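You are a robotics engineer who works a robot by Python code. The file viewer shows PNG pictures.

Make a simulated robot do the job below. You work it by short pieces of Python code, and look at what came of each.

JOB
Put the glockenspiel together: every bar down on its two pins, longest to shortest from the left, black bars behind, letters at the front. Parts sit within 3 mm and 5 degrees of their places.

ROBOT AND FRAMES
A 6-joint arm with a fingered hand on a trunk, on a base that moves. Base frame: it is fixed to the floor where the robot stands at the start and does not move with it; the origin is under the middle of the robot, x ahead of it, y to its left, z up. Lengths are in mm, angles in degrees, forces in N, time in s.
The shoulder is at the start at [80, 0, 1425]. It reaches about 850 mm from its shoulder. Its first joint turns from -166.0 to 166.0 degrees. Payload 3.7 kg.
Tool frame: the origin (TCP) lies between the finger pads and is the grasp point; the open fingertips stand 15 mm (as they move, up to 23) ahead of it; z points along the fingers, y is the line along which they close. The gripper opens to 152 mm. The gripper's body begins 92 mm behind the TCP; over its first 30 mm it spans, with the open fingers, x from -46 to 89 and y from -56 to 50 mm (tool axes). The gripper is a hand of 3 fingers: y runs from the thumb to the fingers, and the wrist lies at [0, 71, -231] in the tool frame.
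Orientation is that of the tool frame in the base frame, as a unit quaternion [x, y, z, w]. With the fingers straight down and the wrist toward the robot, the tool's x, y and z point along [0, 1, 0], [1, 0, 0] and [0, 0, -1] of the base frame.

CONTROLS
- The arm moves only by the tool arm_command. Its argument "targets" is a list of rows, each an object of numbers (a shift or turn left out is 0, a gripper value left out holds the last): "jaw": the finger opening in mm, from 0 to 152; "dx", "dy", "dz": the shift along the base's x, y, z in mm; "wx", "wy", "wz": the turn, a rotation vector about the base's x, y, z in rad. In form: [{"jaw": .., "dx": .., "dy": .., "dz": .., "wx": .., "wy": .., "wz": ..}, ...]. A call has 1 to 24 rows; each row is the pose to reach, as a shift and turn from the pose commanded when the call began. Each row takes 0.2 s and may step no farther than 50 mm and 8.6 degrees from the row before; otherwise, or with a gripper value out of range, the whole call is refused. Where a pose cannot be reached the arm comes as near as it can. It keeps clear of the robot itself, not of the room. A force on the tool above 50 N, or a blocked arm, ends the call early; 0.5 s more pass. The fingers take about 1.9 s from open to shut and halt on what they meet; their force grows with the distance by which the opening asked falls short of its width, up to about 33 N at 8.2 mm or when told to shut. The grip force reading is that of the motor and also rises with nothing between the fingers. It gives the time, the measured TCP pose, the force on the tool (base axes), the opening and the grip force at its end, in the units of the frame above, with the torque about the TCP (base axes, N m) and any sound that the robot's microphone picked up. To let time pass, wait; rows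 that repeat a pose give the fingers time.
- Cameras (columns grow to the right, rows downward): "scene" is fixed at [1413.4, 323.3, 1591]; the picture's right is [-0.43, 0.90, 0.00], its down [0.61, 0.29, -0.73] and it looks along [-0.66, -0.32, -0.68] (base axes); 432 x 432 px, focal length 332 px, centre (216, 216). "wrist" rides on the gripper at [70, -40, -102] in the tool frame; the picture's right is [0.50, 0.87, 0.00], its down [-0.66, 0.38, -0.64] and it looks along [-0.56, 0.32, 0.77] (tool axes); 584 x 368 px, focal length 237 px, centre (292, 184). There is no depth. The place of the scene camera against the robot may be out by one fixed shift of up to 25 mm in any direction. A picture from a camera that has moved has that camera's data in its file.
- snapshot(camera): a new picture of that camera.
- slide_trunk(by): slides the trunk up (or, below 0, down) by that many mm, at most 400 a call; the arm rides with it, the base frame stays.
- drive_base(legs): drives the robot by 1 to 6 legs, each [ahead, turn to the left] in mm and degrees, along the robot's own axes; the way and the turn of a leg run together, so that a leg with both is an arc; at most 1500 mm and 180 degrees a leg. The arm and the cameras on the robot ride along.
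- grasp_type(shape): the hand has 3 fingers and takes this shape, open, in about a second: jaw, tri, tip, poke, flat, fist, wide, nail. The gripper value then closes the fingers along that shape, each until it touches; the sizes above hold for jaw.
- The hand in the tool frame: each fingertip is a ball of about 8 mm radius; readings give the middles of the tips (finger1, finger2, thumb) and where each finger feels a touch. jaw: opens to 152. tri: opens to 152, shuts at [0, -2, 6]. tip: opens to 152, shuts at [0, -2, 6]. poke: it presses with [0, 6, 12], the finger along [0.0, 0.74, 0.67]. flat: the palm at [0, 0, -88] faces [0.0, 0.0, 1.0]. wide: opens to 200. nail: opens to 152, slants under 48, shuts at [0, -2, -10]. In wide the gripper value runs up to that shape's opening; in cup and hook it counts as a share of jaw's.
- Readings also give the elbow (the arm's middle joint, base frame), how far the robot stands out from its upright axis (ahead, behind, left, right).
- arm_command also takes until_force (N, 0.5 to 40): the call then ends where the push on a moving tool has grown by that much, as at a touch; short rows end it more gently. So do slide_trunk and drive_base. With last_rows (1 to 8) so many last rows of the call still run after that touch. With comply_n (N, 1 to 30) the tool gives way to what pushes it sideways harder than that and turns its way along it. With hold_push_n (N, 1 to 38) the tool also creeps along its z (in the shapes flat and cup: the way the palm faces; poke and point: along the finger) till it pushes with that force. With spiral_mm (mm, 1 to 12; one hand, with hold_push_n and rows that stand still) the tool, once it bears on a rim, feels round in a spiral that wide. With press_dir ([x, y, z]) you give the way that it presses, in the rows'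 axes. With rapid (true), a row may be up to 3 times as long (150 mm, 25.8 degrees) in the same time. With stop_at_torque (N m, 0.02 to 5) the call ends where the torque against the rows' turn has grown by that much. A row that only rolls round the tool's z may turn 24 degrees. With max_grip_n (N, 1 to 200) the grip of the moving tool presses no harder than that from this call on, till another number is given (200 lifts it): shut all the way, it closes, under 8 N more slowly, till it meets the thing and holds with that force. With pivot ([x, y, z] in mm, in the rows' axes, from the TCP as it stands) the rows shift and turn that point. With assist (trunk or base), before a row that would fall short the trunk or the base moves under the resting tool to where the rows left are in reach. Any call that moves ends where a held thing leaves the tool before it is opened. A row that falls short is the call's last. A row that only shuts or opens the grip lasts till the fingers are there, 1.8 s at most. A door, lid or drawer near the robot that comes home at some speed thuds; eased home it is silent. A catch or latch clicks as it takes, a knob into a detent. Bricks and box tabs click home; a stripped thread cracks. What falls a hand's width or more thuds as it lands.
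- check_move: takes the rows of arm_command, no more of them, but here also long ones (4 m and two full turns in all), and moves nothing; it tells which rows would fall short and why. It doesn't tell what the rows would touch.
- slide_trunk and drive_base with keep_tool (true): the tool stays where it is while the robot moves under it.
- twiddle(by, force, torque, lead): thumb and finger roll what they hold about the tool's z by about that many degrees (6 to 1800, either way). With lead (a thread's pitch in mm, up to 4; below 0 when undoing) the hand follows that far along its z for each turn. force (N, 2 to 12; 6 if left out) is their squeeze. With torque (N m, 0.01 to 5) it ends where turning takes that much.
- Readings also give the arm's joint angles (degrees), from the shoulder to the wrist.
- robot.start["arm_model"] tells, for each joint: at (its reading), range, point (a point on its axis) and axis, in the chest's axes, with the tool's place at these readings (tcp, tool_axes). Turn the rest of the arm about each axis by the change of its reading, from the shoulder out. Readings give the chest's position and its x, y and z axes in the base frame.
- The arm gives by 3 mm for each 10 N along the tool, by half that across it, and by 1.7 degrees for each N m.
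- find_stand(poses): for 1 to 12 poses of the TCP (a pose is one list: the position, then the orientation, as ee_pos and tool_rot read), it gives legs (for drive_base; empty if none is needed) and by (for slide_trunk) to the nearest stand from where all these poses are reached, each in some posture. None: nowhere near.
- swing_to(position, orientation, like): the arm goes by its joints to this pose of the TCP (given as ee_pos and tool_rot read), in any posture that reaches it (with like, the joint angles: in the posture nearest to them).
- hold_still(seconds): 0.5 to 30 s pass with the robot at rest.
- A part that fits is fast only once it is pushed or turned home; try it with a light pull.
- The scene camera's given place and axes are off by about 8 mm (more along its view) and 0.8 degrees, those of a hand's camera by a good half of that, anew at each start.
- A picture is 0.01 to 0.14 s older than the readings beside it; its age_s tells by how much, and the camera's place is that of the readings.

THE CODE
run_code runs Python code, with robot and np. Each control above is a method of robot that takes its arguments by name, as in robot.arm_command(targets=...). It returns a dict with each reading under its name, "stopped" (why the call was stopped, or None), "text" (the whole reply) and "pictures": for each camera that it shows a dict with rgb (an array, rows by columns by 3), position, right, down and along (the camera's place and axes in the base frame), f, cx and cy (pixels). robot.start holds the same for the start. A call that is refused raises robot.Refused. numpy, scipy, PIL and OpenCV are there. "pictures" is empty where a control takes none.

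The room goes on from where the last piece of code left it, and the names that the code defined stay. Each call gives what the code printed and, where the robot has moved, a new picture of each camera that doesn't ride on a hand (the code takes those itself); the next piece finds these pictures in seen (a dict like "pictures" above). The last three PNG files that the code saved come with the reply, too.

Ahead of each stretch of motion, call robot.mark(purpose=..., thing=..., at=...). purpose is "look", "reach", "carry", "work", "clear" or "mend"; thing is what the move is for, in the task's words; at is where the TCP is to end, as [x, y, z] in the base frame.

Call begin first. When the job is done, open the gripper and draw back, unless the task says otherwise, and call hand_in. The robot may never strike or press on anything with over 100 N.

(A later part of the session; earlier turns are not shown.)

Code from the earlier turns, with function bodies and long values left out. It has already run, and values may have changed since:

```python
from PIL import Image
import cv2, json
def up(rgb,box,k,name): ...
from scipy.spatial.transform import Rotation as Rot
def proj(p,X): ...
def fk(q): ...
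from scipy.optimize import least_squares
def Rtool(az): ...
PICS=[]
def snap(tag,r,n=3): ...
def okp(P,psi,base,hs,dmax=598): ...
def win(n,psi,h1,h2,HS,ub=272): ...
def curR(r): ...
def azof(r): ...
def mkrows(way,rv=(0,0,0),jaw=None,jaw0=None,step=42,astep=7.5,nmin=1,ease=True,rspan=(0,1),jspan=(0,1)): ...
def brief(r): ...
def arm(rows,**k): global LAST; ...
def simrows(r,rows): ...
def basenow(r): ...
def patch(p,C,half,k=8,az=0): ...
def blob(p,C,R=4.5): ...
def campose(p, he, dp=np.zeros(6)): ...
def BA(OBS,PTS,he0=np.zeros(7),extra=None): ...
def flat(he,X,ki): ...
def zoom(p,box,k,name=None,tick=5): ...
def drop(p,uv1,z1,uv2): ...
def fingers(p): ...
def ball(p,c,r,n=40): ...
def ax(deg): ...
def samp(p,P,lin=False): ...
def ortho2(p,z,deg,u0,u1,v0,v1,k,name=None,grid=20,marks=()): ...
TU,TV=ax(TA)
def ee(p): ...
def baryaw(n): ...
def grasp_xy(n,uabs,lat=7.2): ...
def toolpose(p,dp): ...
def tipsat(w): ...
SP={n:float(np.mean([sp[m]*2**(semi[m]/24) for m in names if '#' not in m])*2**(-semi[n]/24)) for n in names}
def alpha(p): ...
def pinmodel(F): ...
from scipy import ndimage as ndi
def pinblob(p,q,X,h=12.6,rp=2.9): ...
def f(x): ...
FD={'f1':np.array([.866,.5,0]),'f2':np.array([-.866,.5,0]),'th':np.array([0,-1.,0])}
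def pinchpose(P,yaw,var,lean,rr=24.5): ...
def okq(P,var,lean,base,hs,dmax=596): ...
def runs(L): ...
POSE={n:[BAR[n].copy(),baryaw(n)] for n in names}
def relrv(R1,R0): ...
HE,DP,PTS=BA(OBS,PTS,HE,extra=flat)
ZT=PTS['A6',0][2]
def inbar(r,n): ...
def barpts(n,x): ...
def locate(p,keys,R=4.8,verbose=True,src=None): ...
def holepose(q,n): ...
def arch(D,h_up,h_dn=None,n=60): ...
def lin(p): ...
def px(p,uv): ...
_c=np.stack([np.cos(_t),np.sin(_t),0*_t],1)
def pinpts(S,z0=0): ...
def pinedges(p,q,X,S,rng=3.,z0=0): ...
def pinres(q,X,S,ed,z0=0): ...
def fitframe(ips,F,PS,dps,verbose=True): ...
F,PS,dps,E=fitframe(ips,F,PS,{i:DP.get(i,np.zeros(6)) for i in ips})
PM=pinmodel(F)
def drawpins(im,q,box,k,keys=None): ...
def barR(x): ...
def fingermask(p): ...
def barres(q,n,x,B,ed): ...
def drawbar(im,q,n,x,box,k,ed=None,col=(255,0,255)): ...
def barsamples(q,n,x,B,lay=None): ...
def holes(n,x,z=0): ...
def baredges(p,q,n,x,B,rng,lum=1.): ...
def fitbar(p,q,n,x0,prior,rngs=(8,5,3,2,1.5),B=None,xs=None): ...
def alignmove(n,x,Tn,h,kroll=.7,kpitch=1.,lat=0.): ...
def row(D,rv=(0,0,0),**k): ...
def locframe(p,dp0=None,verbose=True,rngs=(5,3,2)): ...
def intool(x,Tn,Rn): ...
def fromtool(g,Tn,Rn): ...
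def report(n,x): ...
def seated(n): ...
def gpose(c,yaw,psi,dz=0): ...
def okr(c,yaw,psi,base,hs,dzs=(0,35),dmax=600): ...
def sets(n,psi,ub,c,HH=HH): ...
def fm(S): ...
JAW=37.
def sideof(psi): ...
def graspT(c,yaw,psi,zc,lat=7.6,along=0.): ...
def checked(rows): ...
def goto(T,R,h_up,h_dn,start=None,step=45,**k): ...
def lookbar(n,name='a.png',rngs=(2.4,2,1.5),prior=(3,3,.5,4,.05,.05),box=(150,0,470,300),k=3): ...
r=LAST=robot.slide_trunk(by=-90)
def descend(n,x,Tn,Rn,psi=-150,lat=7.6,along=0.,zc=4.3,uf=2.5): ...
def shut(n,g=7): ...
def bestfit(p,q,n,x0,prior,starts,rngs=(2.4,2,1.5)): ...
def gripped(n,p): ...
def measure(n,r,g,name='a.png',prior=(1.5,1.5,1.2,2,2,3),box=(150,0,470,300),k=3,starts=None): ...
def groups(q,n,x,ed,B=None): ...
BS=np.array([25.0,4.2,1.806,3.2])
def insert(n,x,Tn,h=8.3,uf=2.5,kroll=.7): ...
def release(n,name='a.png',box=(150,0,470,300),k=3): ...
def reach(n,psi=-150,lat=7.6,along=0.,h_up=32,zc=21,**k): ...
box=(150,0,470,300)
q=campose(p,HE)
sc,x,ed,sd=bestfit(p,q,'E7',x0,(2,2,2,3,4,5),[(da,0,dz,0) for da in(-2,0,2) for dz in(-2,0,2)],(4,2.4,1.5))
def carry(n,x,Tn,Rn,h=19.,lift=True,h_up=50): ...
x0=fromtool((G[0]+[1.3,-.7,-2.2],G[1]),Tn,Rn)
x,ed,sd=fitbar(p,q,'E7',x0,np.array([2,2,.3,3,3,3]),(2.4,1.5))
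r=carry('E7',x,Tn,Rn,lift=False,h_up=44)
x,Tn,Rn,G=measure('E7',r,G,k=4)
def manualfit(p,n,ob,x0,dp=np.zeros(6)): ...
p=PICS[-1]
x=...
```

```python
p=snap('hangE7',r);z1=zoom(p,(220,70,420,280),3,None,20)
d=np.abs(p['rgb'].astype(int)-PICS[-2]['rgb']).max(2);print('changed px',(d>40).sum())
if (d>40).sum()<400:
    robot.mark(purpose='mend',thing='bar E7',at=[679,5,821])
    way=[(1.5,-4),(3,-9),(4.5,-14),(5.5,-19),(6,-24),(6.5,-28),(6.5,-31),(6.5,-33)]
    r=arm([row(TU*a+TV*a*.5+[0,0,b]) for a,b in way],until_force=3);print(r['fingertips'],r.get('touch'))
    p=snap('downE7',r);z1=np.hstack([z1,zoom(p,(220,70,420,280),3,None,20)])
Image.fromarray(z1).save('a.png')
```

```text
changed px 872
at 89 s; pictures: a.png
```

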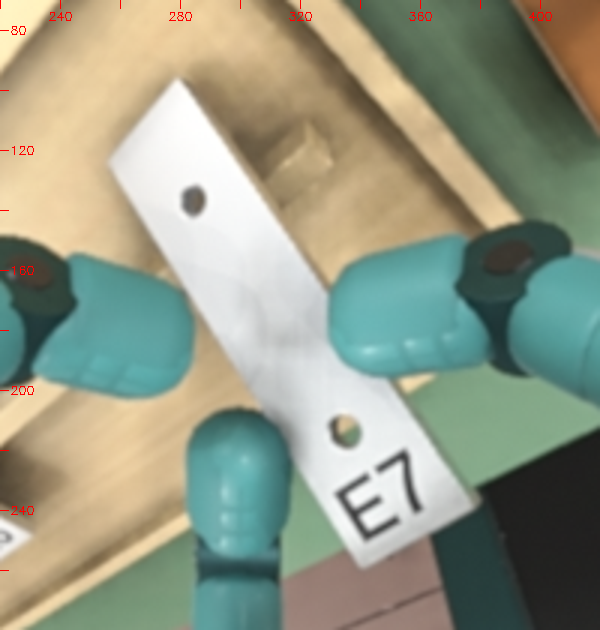

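```python
robot.mark(purpose='mend',thing='bar E7',at=[679,5,821])
way=[(1.5,-4),(3,-9),(4.5,-14),(5.5,-19),(6,-24),(6.5,-28),(6.5,-31),(6.5,-33)]
r=arm([row(TU*a+TV*a*.5+[0,0,b]) for a,b in way],until_force=3);print(r['fingertips'],r.get('touch'))
p=snap('downE7',r);zoom(p,(170,40,450,290),4,'a.png',20);
```

```text
t 91.2 ee [679.4, 4.7, 819.7] az -155.66 F [0.0, 0.0, 1.1] w 27.0 g 7.5 q [0.3, 3.2, 0.0, 124.6, 17.3, -91.0, 158.1] stop None
[[21.3, 12.1, -10.2], [-17.8, 10.5, -10.5], [0.1, -18.9, -12.4]] [[14.7, 14.0, -2.2], [-9.8, 11.2, -1.9], None]
at 92 s; pictures: scene, a.png
```

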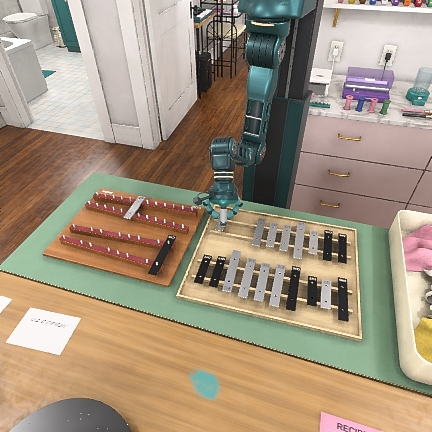

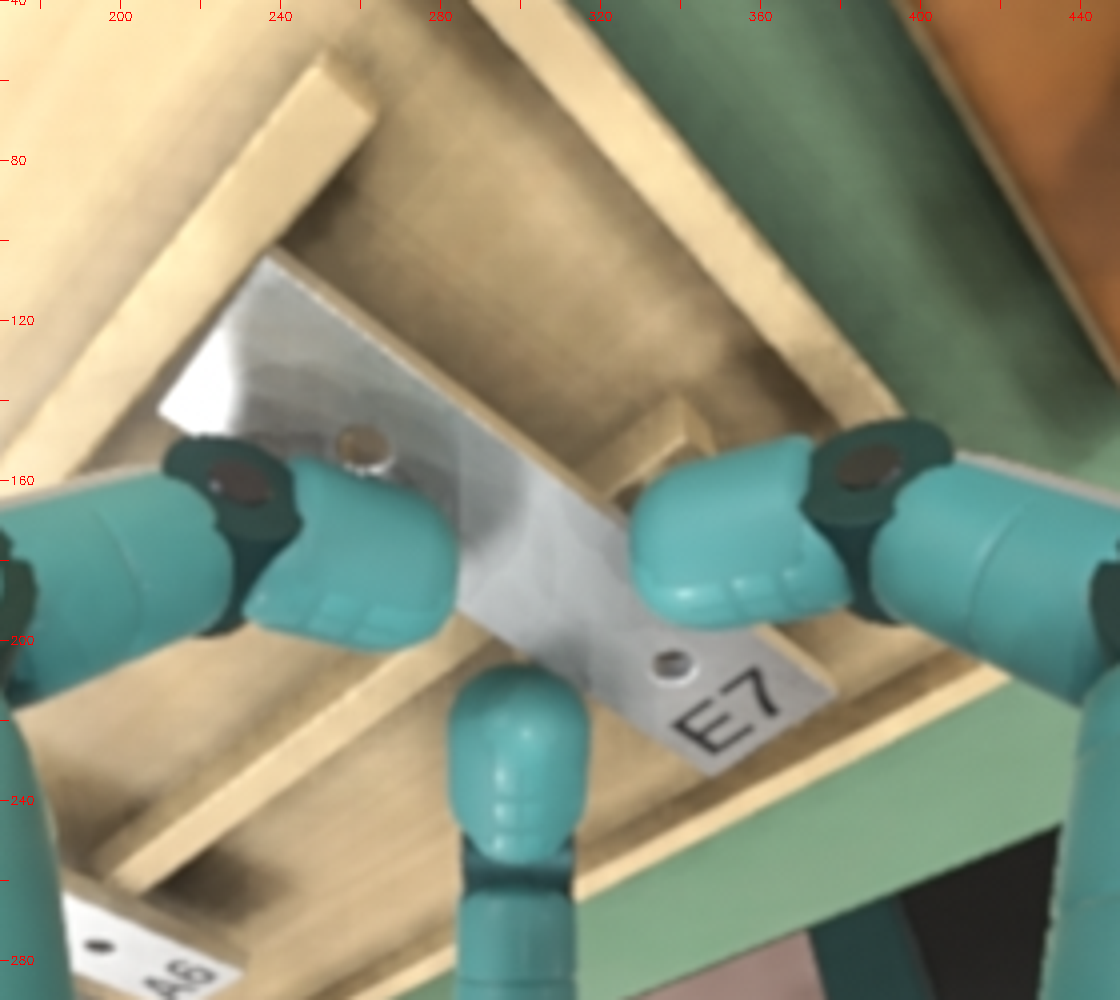

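```python
x=manualfit(p,'E7',{'fl':(209.3,143),'fr':(236.5,104.3),'nl':(348,234.3),'nr':(378.8,212.5),'h1':(260.5,152.3),'h0':(338.5,206.3)},np.r_[680,-4,824,12,8,0])
x2,ed,sd=fitbar(p,campose(p,HE),'E7',x,np.array([2,2,1.5,3,3,4]),(2,1.5));print(x2.round(1),sd.round(2),(x2[:3]@TU).round(1))
```

```text
[683.7   0.6 822.7  15.    3.    1.6] 0.75
h0 bottom u,v,z 646.6 -115.9 820.0
h1 bottom u,v,z 701.3 -110.7 817.1
fl bottom u,v,z 722.2 -96.0 816.3
fr bottom u,v,z 724.6 -121.2 815.6
nl bottom u,v,z 623.3 -105.3 821.5
nr bottom u,v,z 625.7 -130.6 820.7
[683.8   0.4 823.1  14.5   3.1  -0.5] [0.17 0.25 0.52 0.23 0.44 0.75 0.16 0.43] 674.3
at 92 s; pictures: none, as the robot has not moved
```

```python
a_,b_=ax(14.7)
r=arm([row([0,0,-1.4]),row(a_*1.5+[0,0,-1.6]),row(a_*4+[0,0,-1.2]),row(a_*7.5+[0,0,-.3])],until_force=5);print(r['fingertips'],r.get('touch'))
p=snap('slideE7',r);q=campose(p,HE)
sc,x,ed,sd=bestfit(p,q,'E7',np.r_[x2[:3]+a_*6+[0,0,1],14.7,0,0],(4,4,1.5,4,3,4),[(da,0,0,dy) for da in(-5,-2.5,0,2) for dy in(-2,0,2)]);print(x.round(1),round(sc),(x[:3]@TU).round(1))
box=(170,40,450,290);Image.fromarray(drawbar(zoom(p,box,4,None,20),q,'E7',x,box,4)).save('a.png')
```

```text
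t 94.8 ee [686.2, 7.2, 820.3] az -155.66 F [-3.1, -0.5, 0.1] w 26.9 g 7.9 q [-0.2, 4.2, 0.0, 123.3, 17.0, -90.7, 158.5] stop None
[[21.3, 12.1, -10.2], [-18.2, 10.3, -10.2], [0.1, -18.9, -12.4]] [[14.4, 13.9, -1.6], [-10.7, 11.9, -2.3], None]
[686.4  -0.8 827.2  10.2  -6.1  -7.3] 175 676.6
at 95 s; pictures: scene, a.png
```

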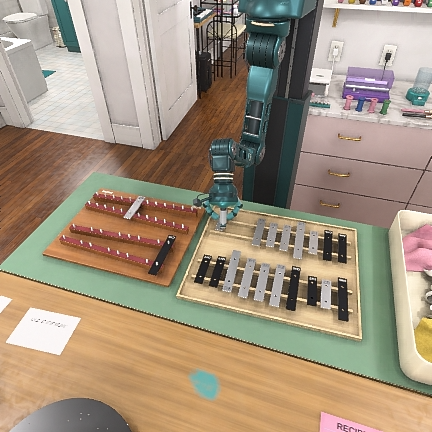

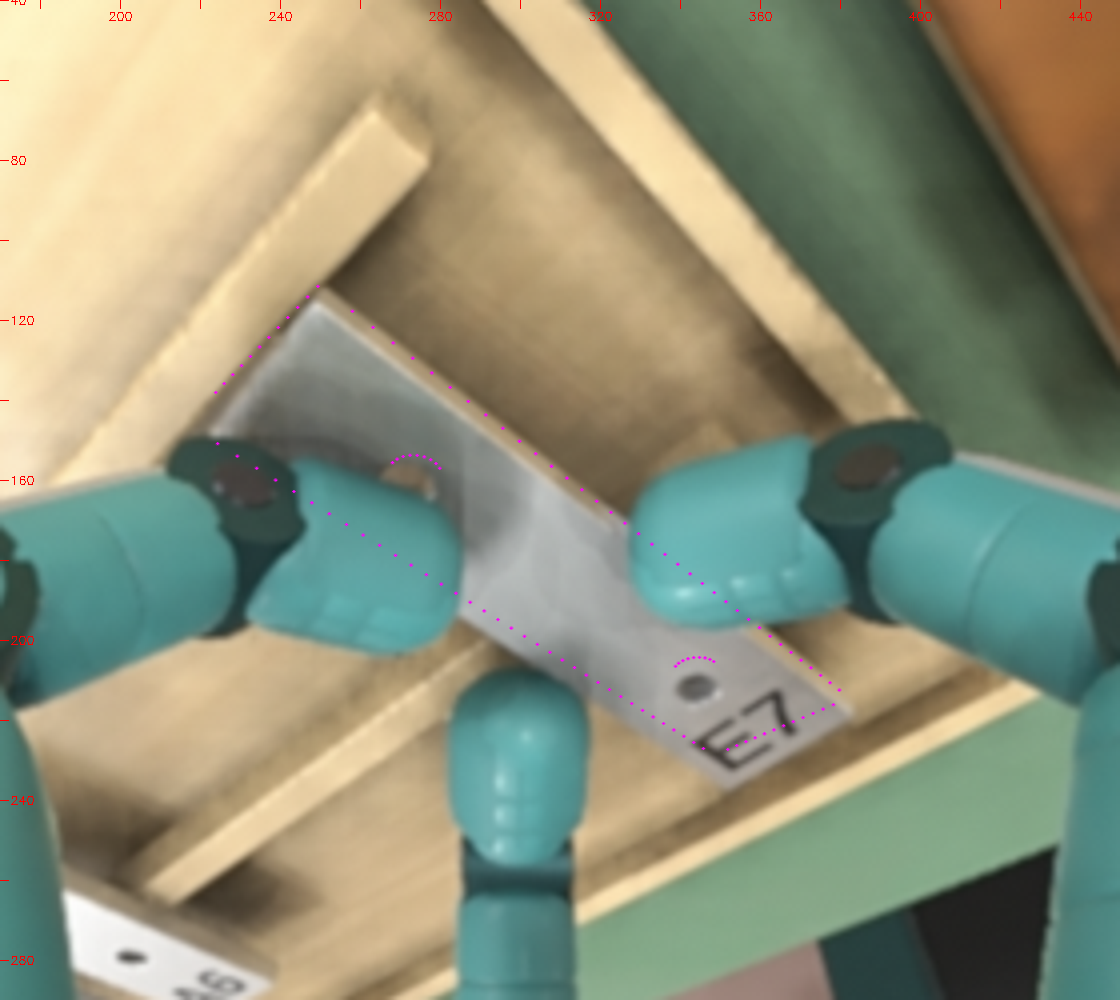

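```python
x=manualfit(p,'E7',{'fr':(249,115.7),'nl':(352,238),'nr':(382.7,219),'h0':(344.3,212.7),'h1':(272.5,161.5)},np.r_[686,0,824,12,1,0]);uc=x[:3]@TU;print('centre u',uc)
d=-TU*(uc-670.3+.8)
r=arm([row(d*.5),row(d),row(d,jaw=JAW)],max_grip_n=200);print(r['fingertips'],r.get('touch'))
p=snap('letE7',r);zoom(p,(170,40,450,290),4,'a.png',20);
```

```text
[683.    2.5 824.5  13.3   0.7   0.3] 1.04
h0 bottom u,v,z 646.3 -113.2 820.7
h1 bottom u,v,z 701.3 -109.6 820.0
fl bottom u,v,z 722.6 -95.5 819.8
fr bottom u,v,z 724.2 -120.9 819.7
nl bottom u,v,z 623.4 -101.9 821.0
nr bottom u,v,z 625.0 -127.3 820.9
centre u 673.8430784157581
t 98.7 ee [682.9, 6.5, 818.7] az -155.66 F [0.2, -0.9, -0.1] w 37.1 g 0.1 q [0.0, 3.6, 0.0, 124.0, 17.1, -90.7, 158.3] stop None
[[22.0, 14.3, -9.8], [-23.8, 13.9, -10.0], [1.2, -26.8, -10.3]] None
at 99 s; pictures: scene, a.png
```

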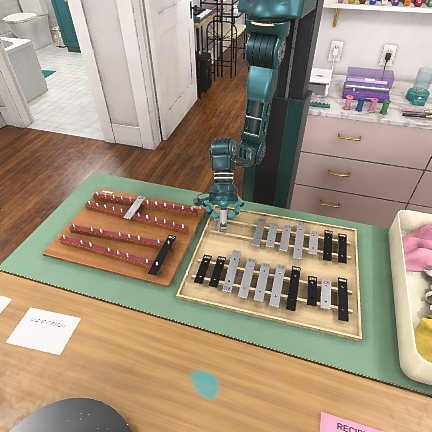

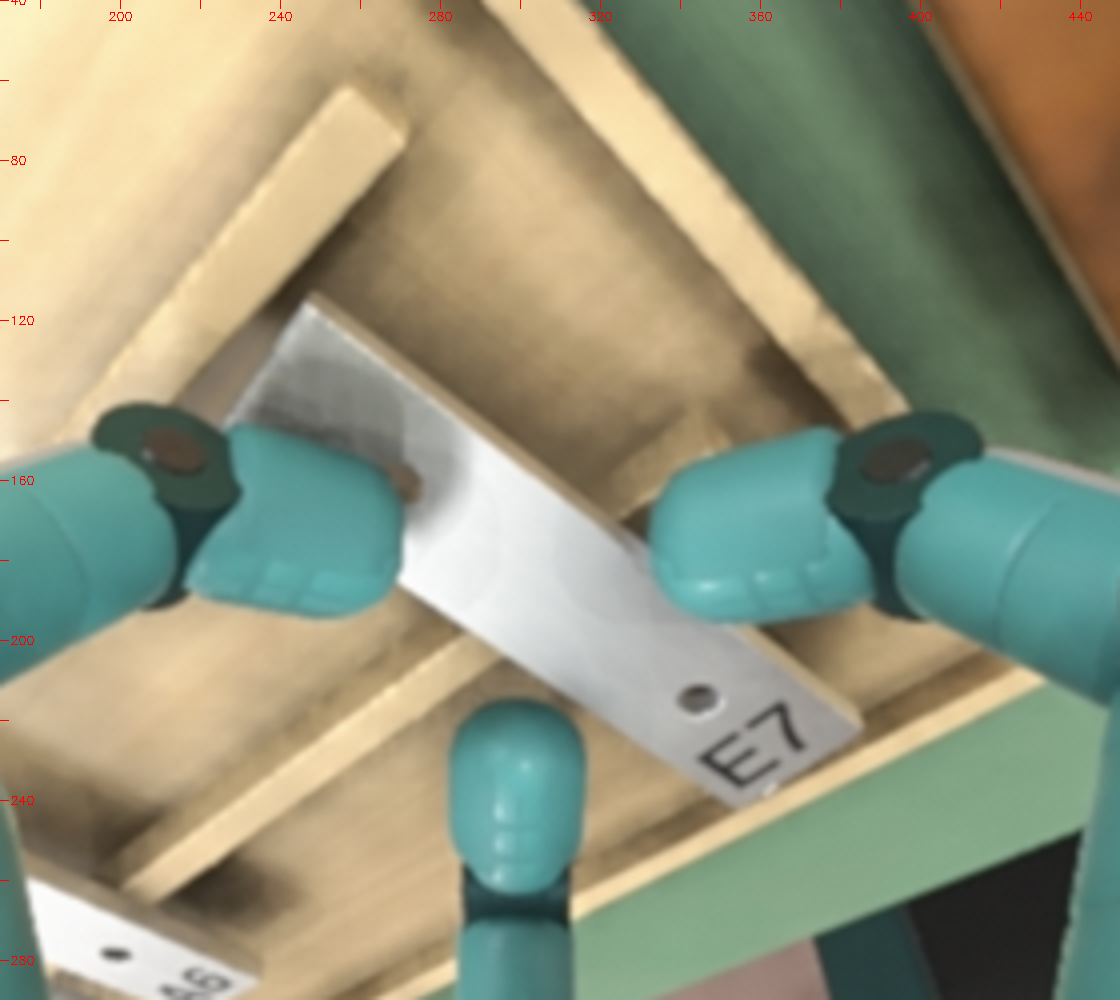

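```python
POSE['E7']=[np.r_[x[:2]+d[:2],ZT],13.3]
T,R=graspT(POSE['E7'][0],13.3,-150,ZT+23)
D=T-np.array(r['ee_pos']);rv=relrv(R,curR(r))
r=arm(checked([row([0,0,5.]),row(D*[.15,.15,.65],rv*.1),row(D*[.5,.5,.9],rv*.45),row(D*[.85,.85,1],rv*.85),row(D,rv)]))
p=snap('againE7',r);q=campose(p,HE);Tn,Rn=toolpose(p,np.zeros(6))
best=max([bestfit(p,q,'E7',np.r_[POSE['E7'][0],13.3,pt,0],(3,3,1,4,4,2),[(da,db,0,0) for da in(-2,0,2) for db in(-2,0,2)]) for pt in(0,6,13)],key=lambda b:b[0]);sc,x,ed,sd=best;print(x.round(1),round(sc),(x[:3]@TU).round(1))
Image.fromarray(drawbar(zoom(p,box,4,None,20),q,'E7',x,box,4,ed)).save('a.png')
```

```text
t 100.1 ee [677.2, 9.0, 838.4] az -136.67 F [-0.2, -1.4, -0.6] w 37.5 g 0.1 q [3.6, 6.6, 0.0, 124.9, 30.2, -101.1, 143.7] stop None
[679.4   2.2 823.4  15.1  -0.2   2.3] 254 670.2
at 100 s; pictures: scene, a.png
```

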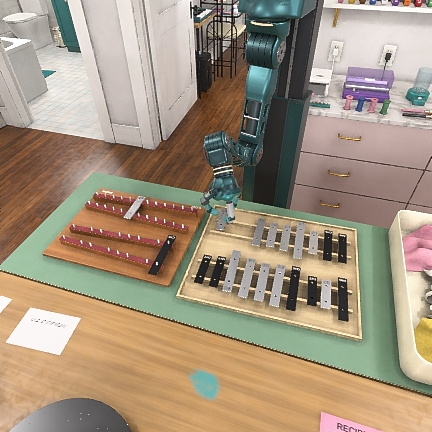

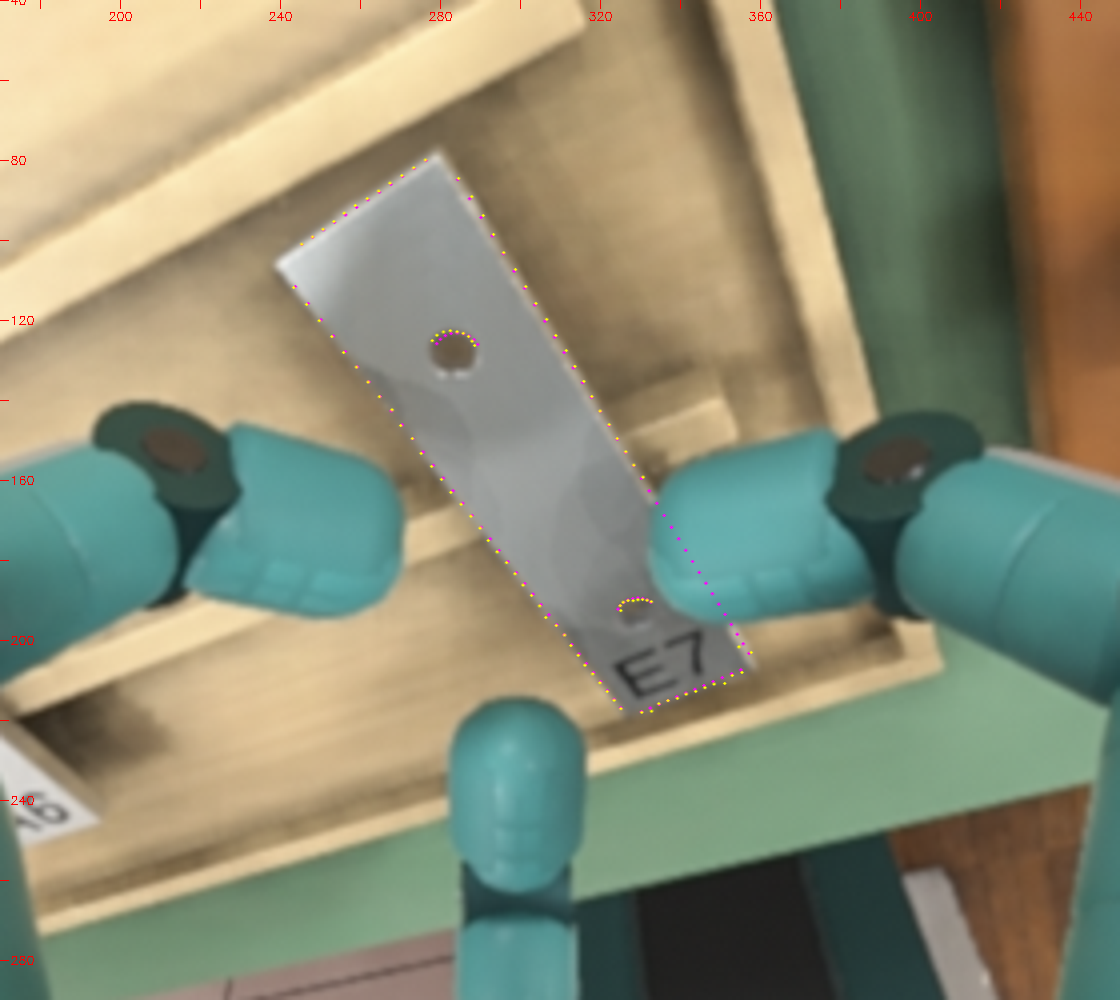

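```python
robot.mark(purpose='reach',thing='bar E7',at=[677,9,819])
x[2]=823.85
r=descend('E7',x,Tn,Rn,lat=7.6,zc=5.0,uf=3)
p=snap('atE7',r);x,Tn,Rn=gripped('E7',p)
Image.fromarray(drawbar(zoom(p,box,4,None,20),campose(p,HE),'E7',x,box,4)).save('a.png')
```

```text
t 101.5 ee [678.0, 10.2, 819.2] az -135.03 F [0.6, -0.5, 0.5] w 37.5 g 0.2 q [3.6, 5.6, 0.0, 121.5, 30.9, -98.6, 140.9] stop None
descend [ -0.3   0.8 -19.2] [0.1 0.6 1.8]
tips [[0.5, -19.7, 5.0], [-21.2, 21.9, 4.8], [24.7, 20.3, 5.2]] touch []
gripped: moved by [-0.   0.4 -0.9  0.5  0.9  0.3] score 274 in tool [ 6.5  4.7 -3.7]
at 102 s; pictures: scene, a.png
```

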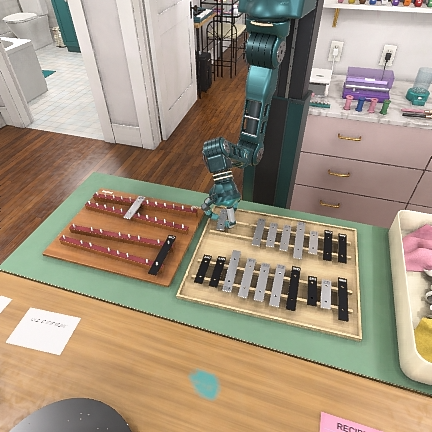

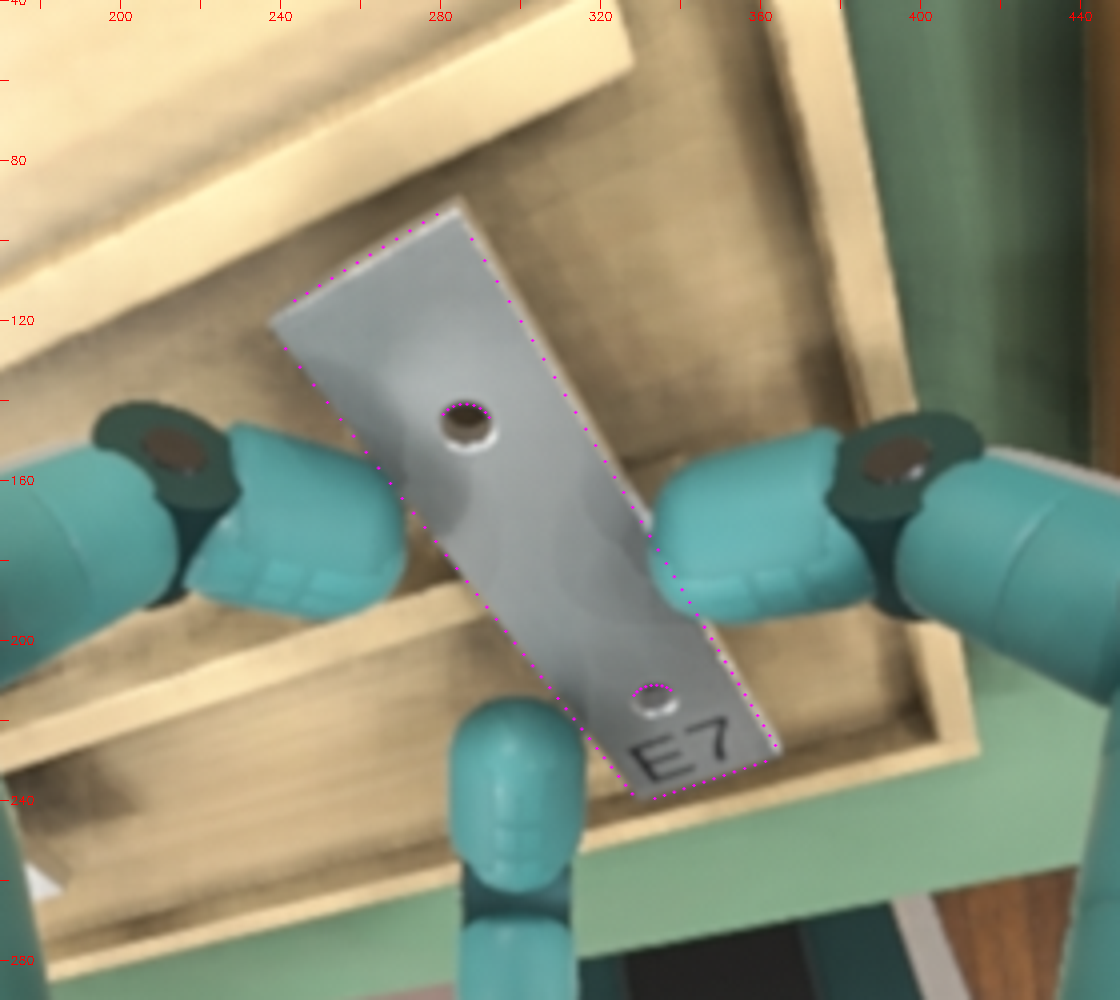

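```python
_be0=baredges
def baredges(p,q,n,x,B,rng,lum=1.):
    out=_be0(p,q,n,x,B,rng,lum)
    if '#' in n or rng>2.5: return out
    res=[]
    for e in out:
        k,s,t_,lo=e[0]
        if k=='e' and lo:   # visible end face of a bright bar: take its middle
            lay=(k,s,t_,.5);uv=proj(q,barsamples(q,n,x,B,[lay])[0])[0];nm=e[1];tg=np.array([nm[1],-nm[0]]);t=np.arange(-4.5,4.51,.25)
            c=sum(px(p,uv+t[:,None]*nm+o*tg) for o in(-1,0,1))/3;g=np.linalg.norm(np.gradient(ndi.gaussian_filter1d(c,1.,axis=0),axis=0),axis=1)
            on=np.where(g>.35*g[4:-4].max())[0];on=on[(on>2)&(on<len(t)-3)]
            if len(on)<2: continue
            m=(t[on[0]]+t[on[-1]])/2;res.append((lay,nm,uv@nm+m+.3,.5,uv+m*nm))
        else: res.append(e)
    return res
for i,n in [(20,'B6'),(21,'B6'),(19,'B6'),(len(PICS)-1,'E7'),(len(PICS)-2,'E7')]:
    p_=PICS[i];q=campose(p_,HE);x0=np.r_[POSE[n][0][:2],ZT,POSE[n][1],0,0]
    sc,x_,ed,sd=bestfit(p_,q,n,x0,(3,3,3,5,3,3),[(0,db,0,0) for db in(-1,0,1)]);print(i,n,(x_-x0).round(2),groups(q,n,x_,ed))
def shut(n,g=10,dz=0.):
    r=arm([row([0,0,dz],jaw=0.)]*3,max_grip_n=g);inbar(r,n);return r
r=shut('E7',dz=-.3)
p=snap('grip2E7',r);x,Tn,Rn=gripped('E7',p);G=intool(x,Tn,Rn);z1=drawbar(zoom(p,(200,60,400,270),3,None,20),campose(p,HE),'E7',x,(200,60,400,270),3)
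Image.fromarray(z1).save('a.png')
```

```text
20 B6 [-0.93 -0.92 -0.4   0.01  0.22  0.54] {'s+': 0.45, 'e+': 0.37, 'h+': 0.3, 's-': 0.45, 'e-': 0.42, 'h-': 0.57}
21 B6 [-0.33 -0.69 -0.25  0.11  0.11  0.24] {'s+': 0.41, 'e+': 0.4, 'h+': 0.37, 's-': 0.45, 'e-': 0.39, 'h-': 0.56}
19 B6 [ 0.01 -0.45 -0.33  0.    0.07 -0.1 ] {'s+': 0.45, 'e+': 0.44, 'h+': 0.5, 's-': 0.46, 'e-': 0.4, 'h-': 0.53}
42 E7 [ 0.84  0.48 -0.01  0.2   0.49 -1.08] {'s+': -0.48, 'e+': -0.1, 'h+': -0.21, 's-': -0.42, 'e-': -0.38, 'h-': -0.3}
41 E7 [ 0.37  0.04 -0.6   0.02 -0.12  1.41] {'s+': 0.45, 'e+': 0.24, 'h+': 0.12, 's-': 0.47, 'e-': 0.5, 'h-': 0.32}
t 102.8 ee [677.8, 10.4, 819.2] az -134.92 F [0.7, 0.7, 3.0] w 30.2 g 9.3 q [3.6, 5.5, 0.0, 121.5, 30.8, -98.5, 140.8] stop None
tips [[0.0, -18.6, 5.1], [-16.7, 18.1, 6.1], [18.8, 18.9, 7.6]] touch [[-1.4, -13.2, -2.2], [-13.4, 11.3, -1.9], [15.8, 12.1, -0.6]]
gripped: moved by [ 0.9 -1.7  0.3  1.7  1.7  7.6] score 261 in tool [ 8.8  5.5 -5. ]
at 103 s; pictures: scene, a.png
```

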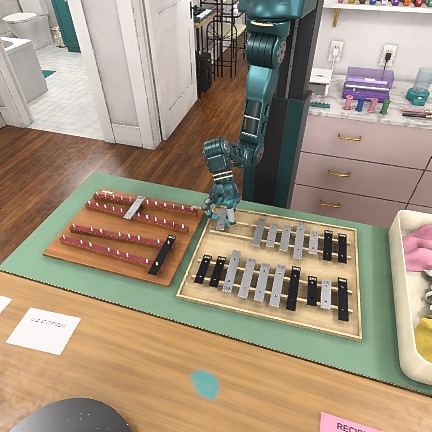

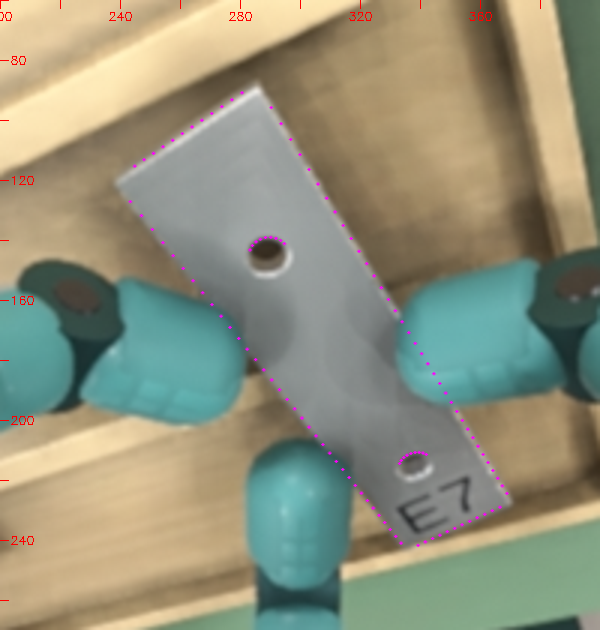

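```python
robot.mark(purpose='carry',thing='bar E7',at=[779,-375,845])
r=arm([row([0,0,2.]),row([0,0,6.]),row([0,0,12.])]);print(r['fingertips'],r.get('touch'))
def inhand(n,G,name='a.png'):
    p=snap('lift'+n,LAST);q=campose(p,HE);Tn,Rn=toolpose(p,np.zeros(6));x0=fromtool(G,Tn,Rn)
    sc,x,ed,sd=bestfit(p,q,n,x0,(2,2,2,3,4,5),[(da,0,dz,0) for da in(-1.5,0,1.5) for dz in(-1.5,0,1.5)],(3,2.4,1.5));G=intool(x,Tn,Rn);print(x.round(1),G[0].round(1),round(sc),groups(q,n,x,ed))
    bite(n,x,Tn,Rn);box=(190,40,430,280)
    if name: Image.fromarray(drawbar(zoom(p,box,4,None,20),q,n,x,box,4,ed)).save(name)
    return x,Tn,Rn,G
def bite(n,x,Tn,Rn):
    print('touch in bar axes',[None if t is None else (barR(x).T@(Tn+Rn@t-x[:3])).round(1).tolist() for t in LAST.get('touch') or []])
x,Tn,Rn,G=inhand('E7',G)
```

```text
t 103.7 ee [677.5, 10.6, 830.6] az -134.92 F [-0.1, 1.0, 0.2] w 28.3 g 9.9 q [3.6, 6.4, 0.0, 123.2, 31.1, -100.7, 142.2] stop None
[[23.8, 14.1, -9.3], [-14.7, 8.7, -11.9], [-0.2, -18.8, -13.3]] [[19.0, 14.5, -1.0], [-7.8, 10.7, -4.6], [4.5, -13.5, -4.7]]
[681.1  -0.8 836.4  17.    4.4  11.9] [10.3  5.  -5.2] 252 {'s+': 0.07, 'e+': -0.23, 'h+': -0.24, 's-': 0.0, 'e-': 0.11, 'h-': -0.11}
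touch in bar axes [[-3.9, -12.8, -2.0], [-13.5, 12.7, -4.2], [13.6, 13.7, -2.3]]
at 104 s; pictures: scene, a.png
```

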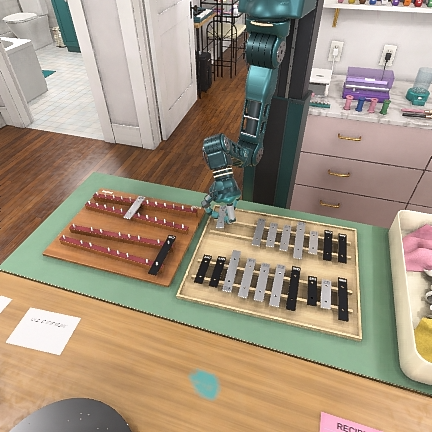

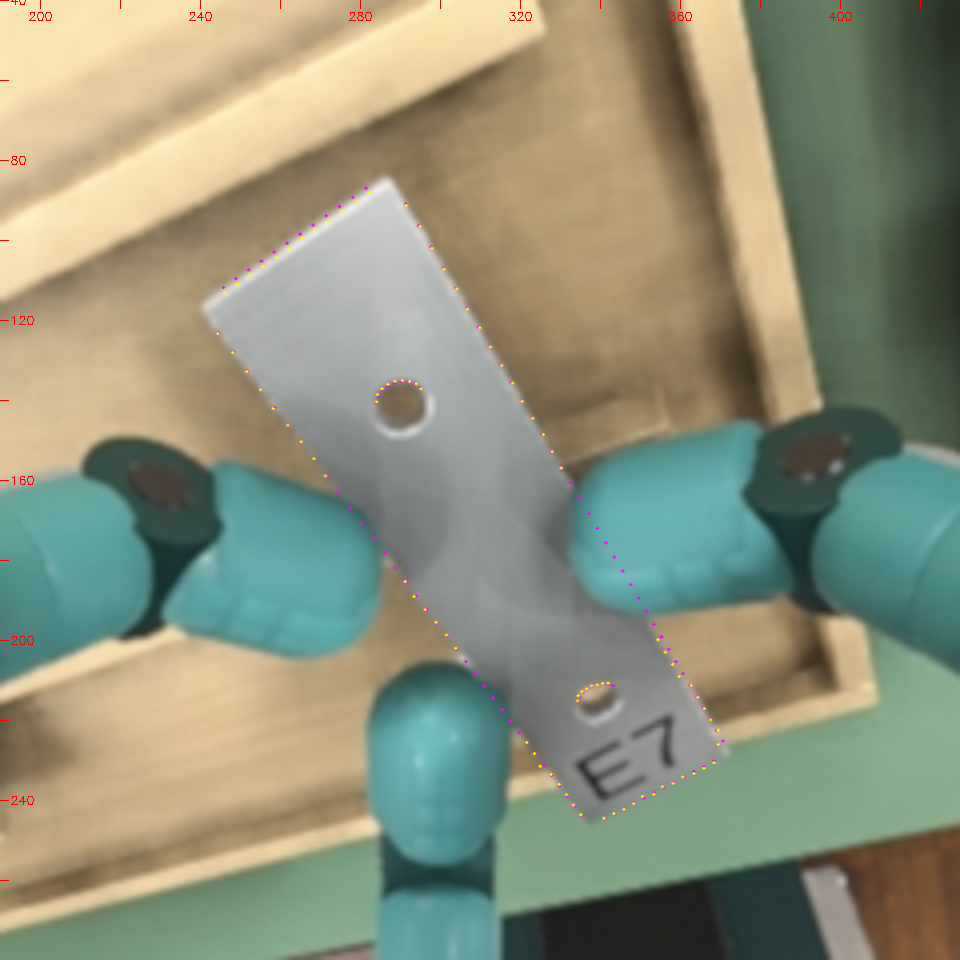

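```python
def carry(n,x,Tn,Rn,h=19.,lift=True,h_up=50,kroll=.7,kpitch=0,step=40):
    D,rv=alignmove(n,x,Tn,h,kroll=kroll,kpitch=kpitch)
    robot.mark(purpose='carry',thing='bar '+n,at=(Tn+D-[0,0,h-8]).round().tolist())
    l=7. if lift else 0.;way=arch(D-[0,0,l],h_up,15);rows=[row([0,0,2.5]),row([0,0,7.])] if lift else []
    for w_ in mkrows(way,rv,step=step,rspan=(.15,.85)): w_['dz']+=l;rows.append(w_)
    r=arm(checked(rows));print(r['fingertips'],r.get('touch'))
    if r['stopped']: raise RuntimeError(r['stopped'])
    return r
r=carry('E7',x,Tn,Rn,lift=False,h_up=46,kpitch=.8,step=34)
x,Tn,Rn,G=measure('E7',r,G,k=4);bite('E7',x,Tn,Rn)
```

```text
t 107.1 ee [777.5, -372.1, 854.5] az -143.45 F [-0.5, -0.1, 0.3] w 28.1 g 10.0 q [42.4, 46.0, 0.0, 60.1, 37.5, -91.5, 100.7] stop None
[[23.8, 14.1, -9.3], [-14.7, 8.7, -11.9], [-0.2, -18.8, -13.3]] [[18.2, 15.0, -1.5], [-7.3, 10.2, -4.9], [4.9, -13.7, -4.5]]
pins 10 0 dp [ 0.04 -0.68  1.07] [ 0.07  0.01 -0.  ] med 0.11
in tool [10.55  5.18 -5.75] shift [-0.  -0.2  0.6  0.2  0.5 -1.1] edges 90 score 296 sd [0.2  0.07 0.5  0.07 0.31 0.88 0.06 0.29]
yaw err 0.29 pitch 1.5 roll 2.7 | pin minus hole (along,left,height): [[-0.12, 0.64, 20.3], [-0.1, 0.37, 18.8]]
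touch in bar axes [[-4.7, -12.0, -2.5], [-12.7, 12.9, -4.3], [14.1, 13.6, -2.6]]
at 107 s; pictures: scene, a.png
```

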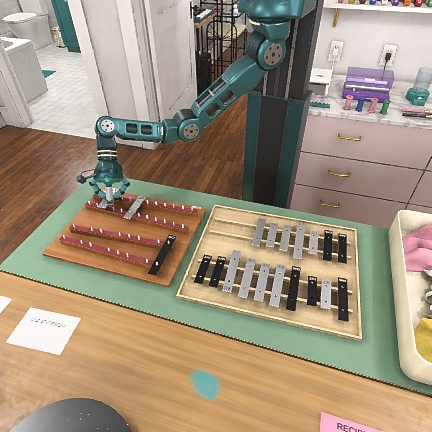

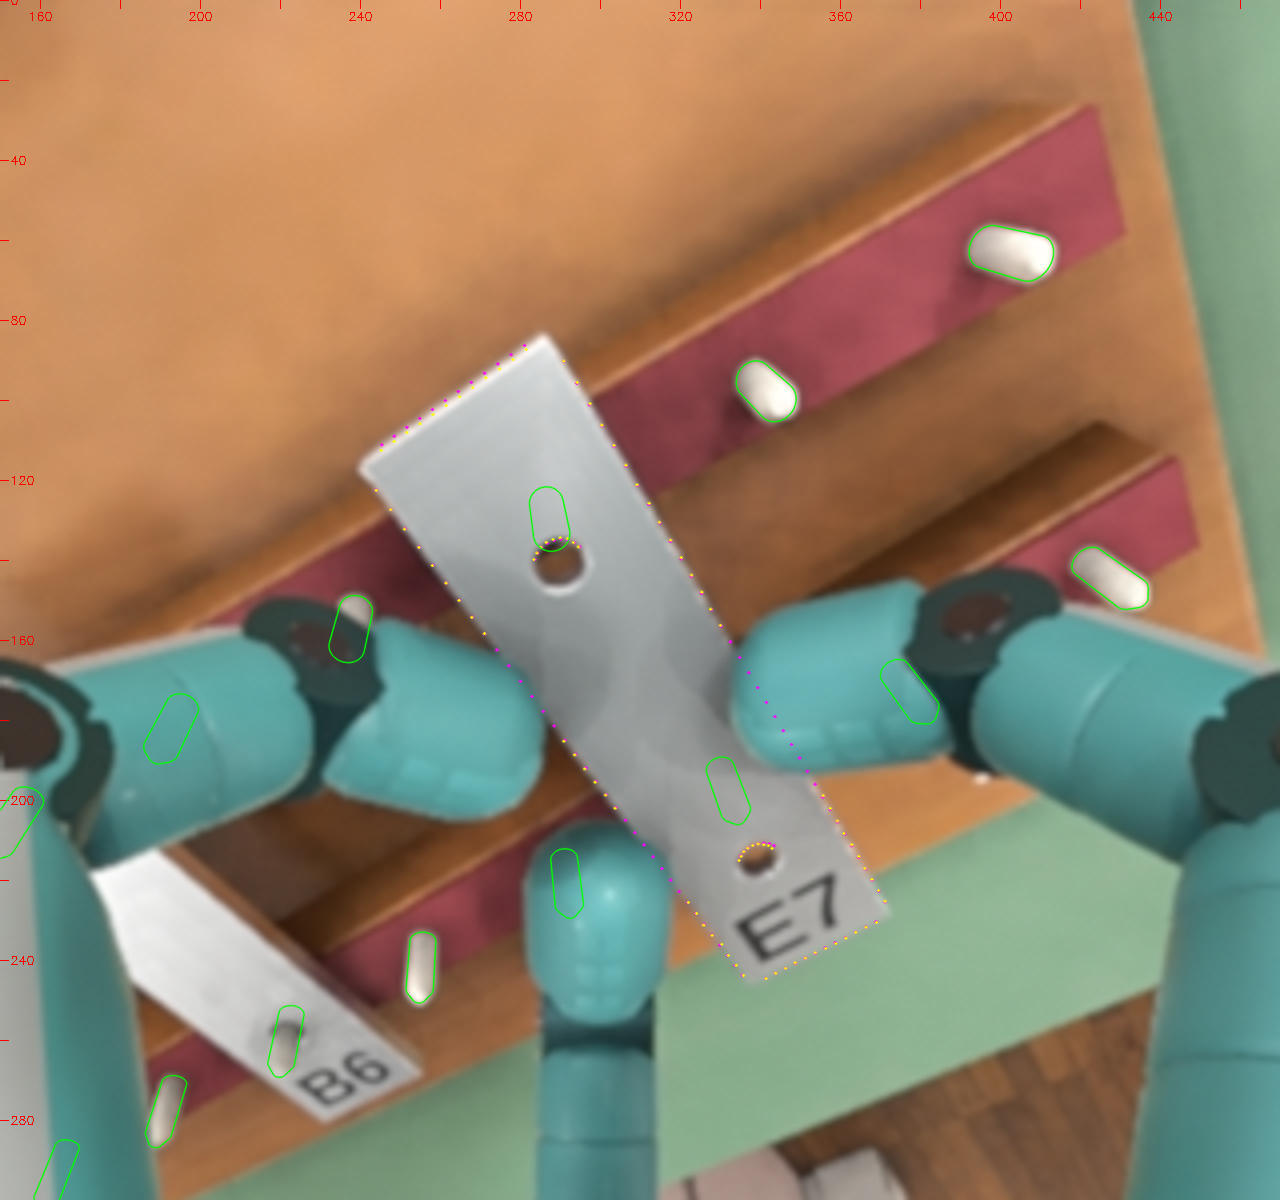

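```python
def threaded(n,x):
    e=np.array([PM[n,j]-h for j,h in enumerate(holes(n,x,-4.2))]);return (np.hypot(e[:,0],e[:,1]).max()<1.7) and (-e[:,2]).max()<11.3
r=insert('E7',x,Tn,h=8.6,uf=3.2,kroll=0)
x,Tn,Rn,G=measure('E7',r,G,'a.png',k=3,box=(190,40,430,280))
if threaded('E7',x): release('E7','b.png',box=(190,40,430,280))
```

```text
insert [ -0.1   0.5 -10.9] [ 0.2 -1.5 -0.3]
t 108.7 ee [777.8, -372.2, 847.4] az -143.91 F [0.8, 0.0, 0.2] w 27.9 g 10.3 q [42.8, 44.4, 0.0, 61.4, 38.8, -90.0, 100.0] stop stopped in row 5: the force on the tool changed by as much as was asked; the commanded pose now lies on the row's line, as far along as the tool got
[[18.3, 13.8, -0.9], [-9.1, 10.4, -5.7], [5.2, -12.6, -4.6]]
pins 7 0 dp [-0.42 -0.05  0.75] [ 0.04 -0.02 -0.01] med 0.11
in tool [10.91  5.04 -5.69] shift [ 0.3 -0.2 -0.  -0.1  0.7  1.2] edges 91 score 315 sd [0.16 0.06 0.43 0.07 0.29 0.91 0.08 0.22]
yaw err -0.31 pitch 0.5 roll 3.8 | pin minus hole (along,left,height): [[-0.26, -0.32, 13.0], [-0.26, -0.02, 12.5]]
at 109 s; pictures: scene, a.png
```

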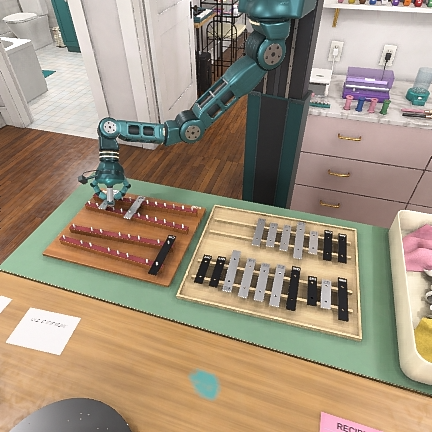

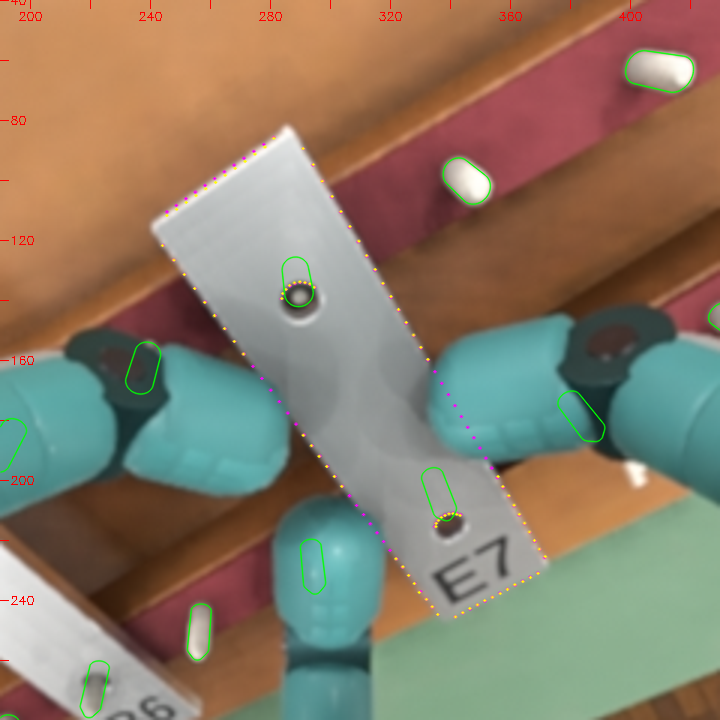

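```python
D,rv=alignmove('E7',x,Tn,8.8,kroll=0,kpitch=0);print(D)
r=arm([row(D*[1,1,f_],rv) for f_ in(.15,.4,.7,1)],until_force=3.5);print(r['fingertips'],r.get('touch'))
x,Tn,Rn,G=measure('E7',r,G,'a.png',k=4,box=(190,40,430,280));bite('E7',x,Tn,Rn)
```

```text
[-0.30835204 -0.14908661 -3.90760364]
t 109.9 ee [777.6, -371.8, 847.1] az -143.5 F [0.5, -0.4, 0.9] w 27.8 g 9.6 q [42.9, 44.5, 0.0, 61.1, 38.9, -90.3, 99.6] stop stopped in row 4: the force on the tool changed by as much as was asked; the commanded pose now lies on the row's line, as far along as the tool got
[[24.3, 13.9, -8.2], [-14.5, 8.7, -13.1], [-0.2, -18.2, -12.2]] [[19.1, 13.7, -1.5], [-10.0, 11.9, -5.5], [5.5, -11.5, -5.6]]
pins 7 0 dp [-0.2  -0.22  0.72] [-0.04 -0.01 -0.06] med 0.12
in tool [10.93  5.05 -5.66] shift [ 0.  -0.  -0.   0.   0.1  0.9] edges 91 score 309 sd [0.17 0.06 0.46 0.07 0.3  0.93 0.11 0.31]
yaw err 0.05 pitch 0.7 roll 4.7 | pin minus hole (along,left,height): [[-0.14, -0.52, 12.9], [-0.14, -0.57, 12.2]]
touch in bar axes [[-3.4, -12.0, -1.9], [-15.8, 14.6, -5.0], [12.0, 12.5, -1.7]]
at 110 s; pictures: scene, a.png
```

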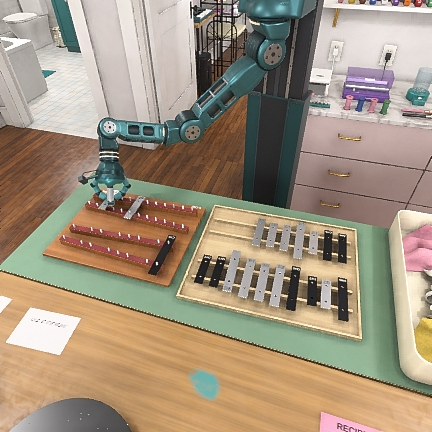

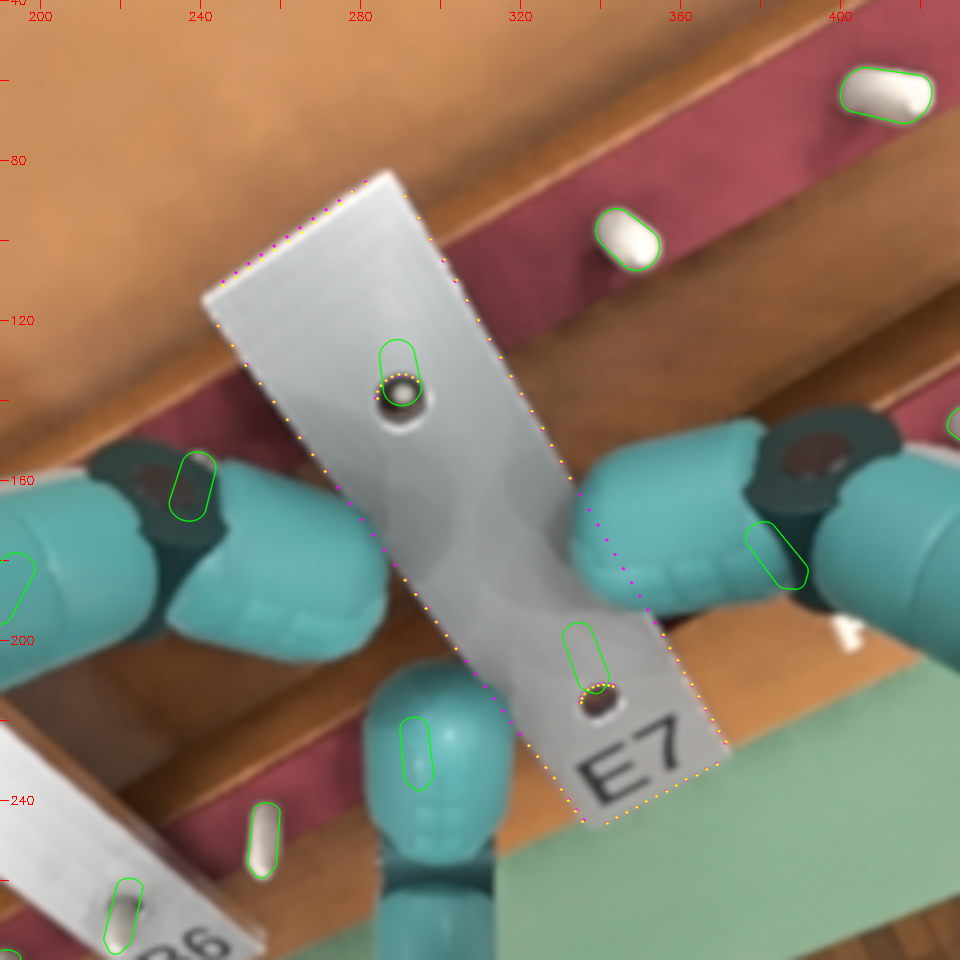

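```python
def pinsvsfingers(Tn,Rn,tips):
    for nm,t_ in zip(('f1','f2','th'),tips):
        e=FD[nm];tg=np.cross([0,0,1],e)
        for k,X in PM.items():
            d=Rn.T@(X+[0,0,13.7]-Tn)-t_
            if np.linalg.norm(d)<32: print(nm,k,'radial',(d@e).round(1),'tangential',(d@tg).round(1),'below ball',d[2].round(1))
pinsvsfingers(Tn,Rn,np.array(r['fingertips']))
print(Rot.from_matrix(Rn@Rtool(F[2]-150).T).as_euler('ZYX',degrees=True).round(1), [((Tn+Rn@t)[2]-F[5]).round(1) for t in r['fingertips']])
p=PICS[-1];q=campose(p,HE,p['dp'])
ims=[]
for bx in((272,118,312,158),(320,192,360,232)):
    im=drawpins(zoom(p,bx,14,None,10),q,bx,14)
    for z in(0,-4.2):
        for h in holes('E7',x,z): cv2.polylines(im,[(((proj(q,h+(_c*3.2)@barR(x).T)-bx[:2])*14-.5)*16).astype(np.int32)],True,(255,0,255) if z==0 else (0,160,255),1,cv2.LINE_AA,4)
    ims.append(im)
Image.fromarray(np.hstack(ims)).save('a.png');print(r['wrist_torque'])
```

```text
f1 ('E7', 0) radial -15.3 tangential 26.9 below ball 3.2
f1 ('F7', 0) radial 16.5 tangential 25.4 below ball 7.7
f2 ('D7', 0) radial 17.8 tangential 2.2 below ball 3.6
f2 ('E7', 0) radial -0.1 tangential -24.1 below ball 8.1
th ('D7', 1) radial 17.4 tangential -3.5 below ball 7.6
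th ('E7', 1) radial 0.7 tangential 23.6 below ball 11.9
[-1.2 -6.1 -7. ] [np.float64(21.3), np.float64(19.9), np.float64(21.6)]
[0.03, 0.04, 0.01]
at 110 s; pictures: a.png
```

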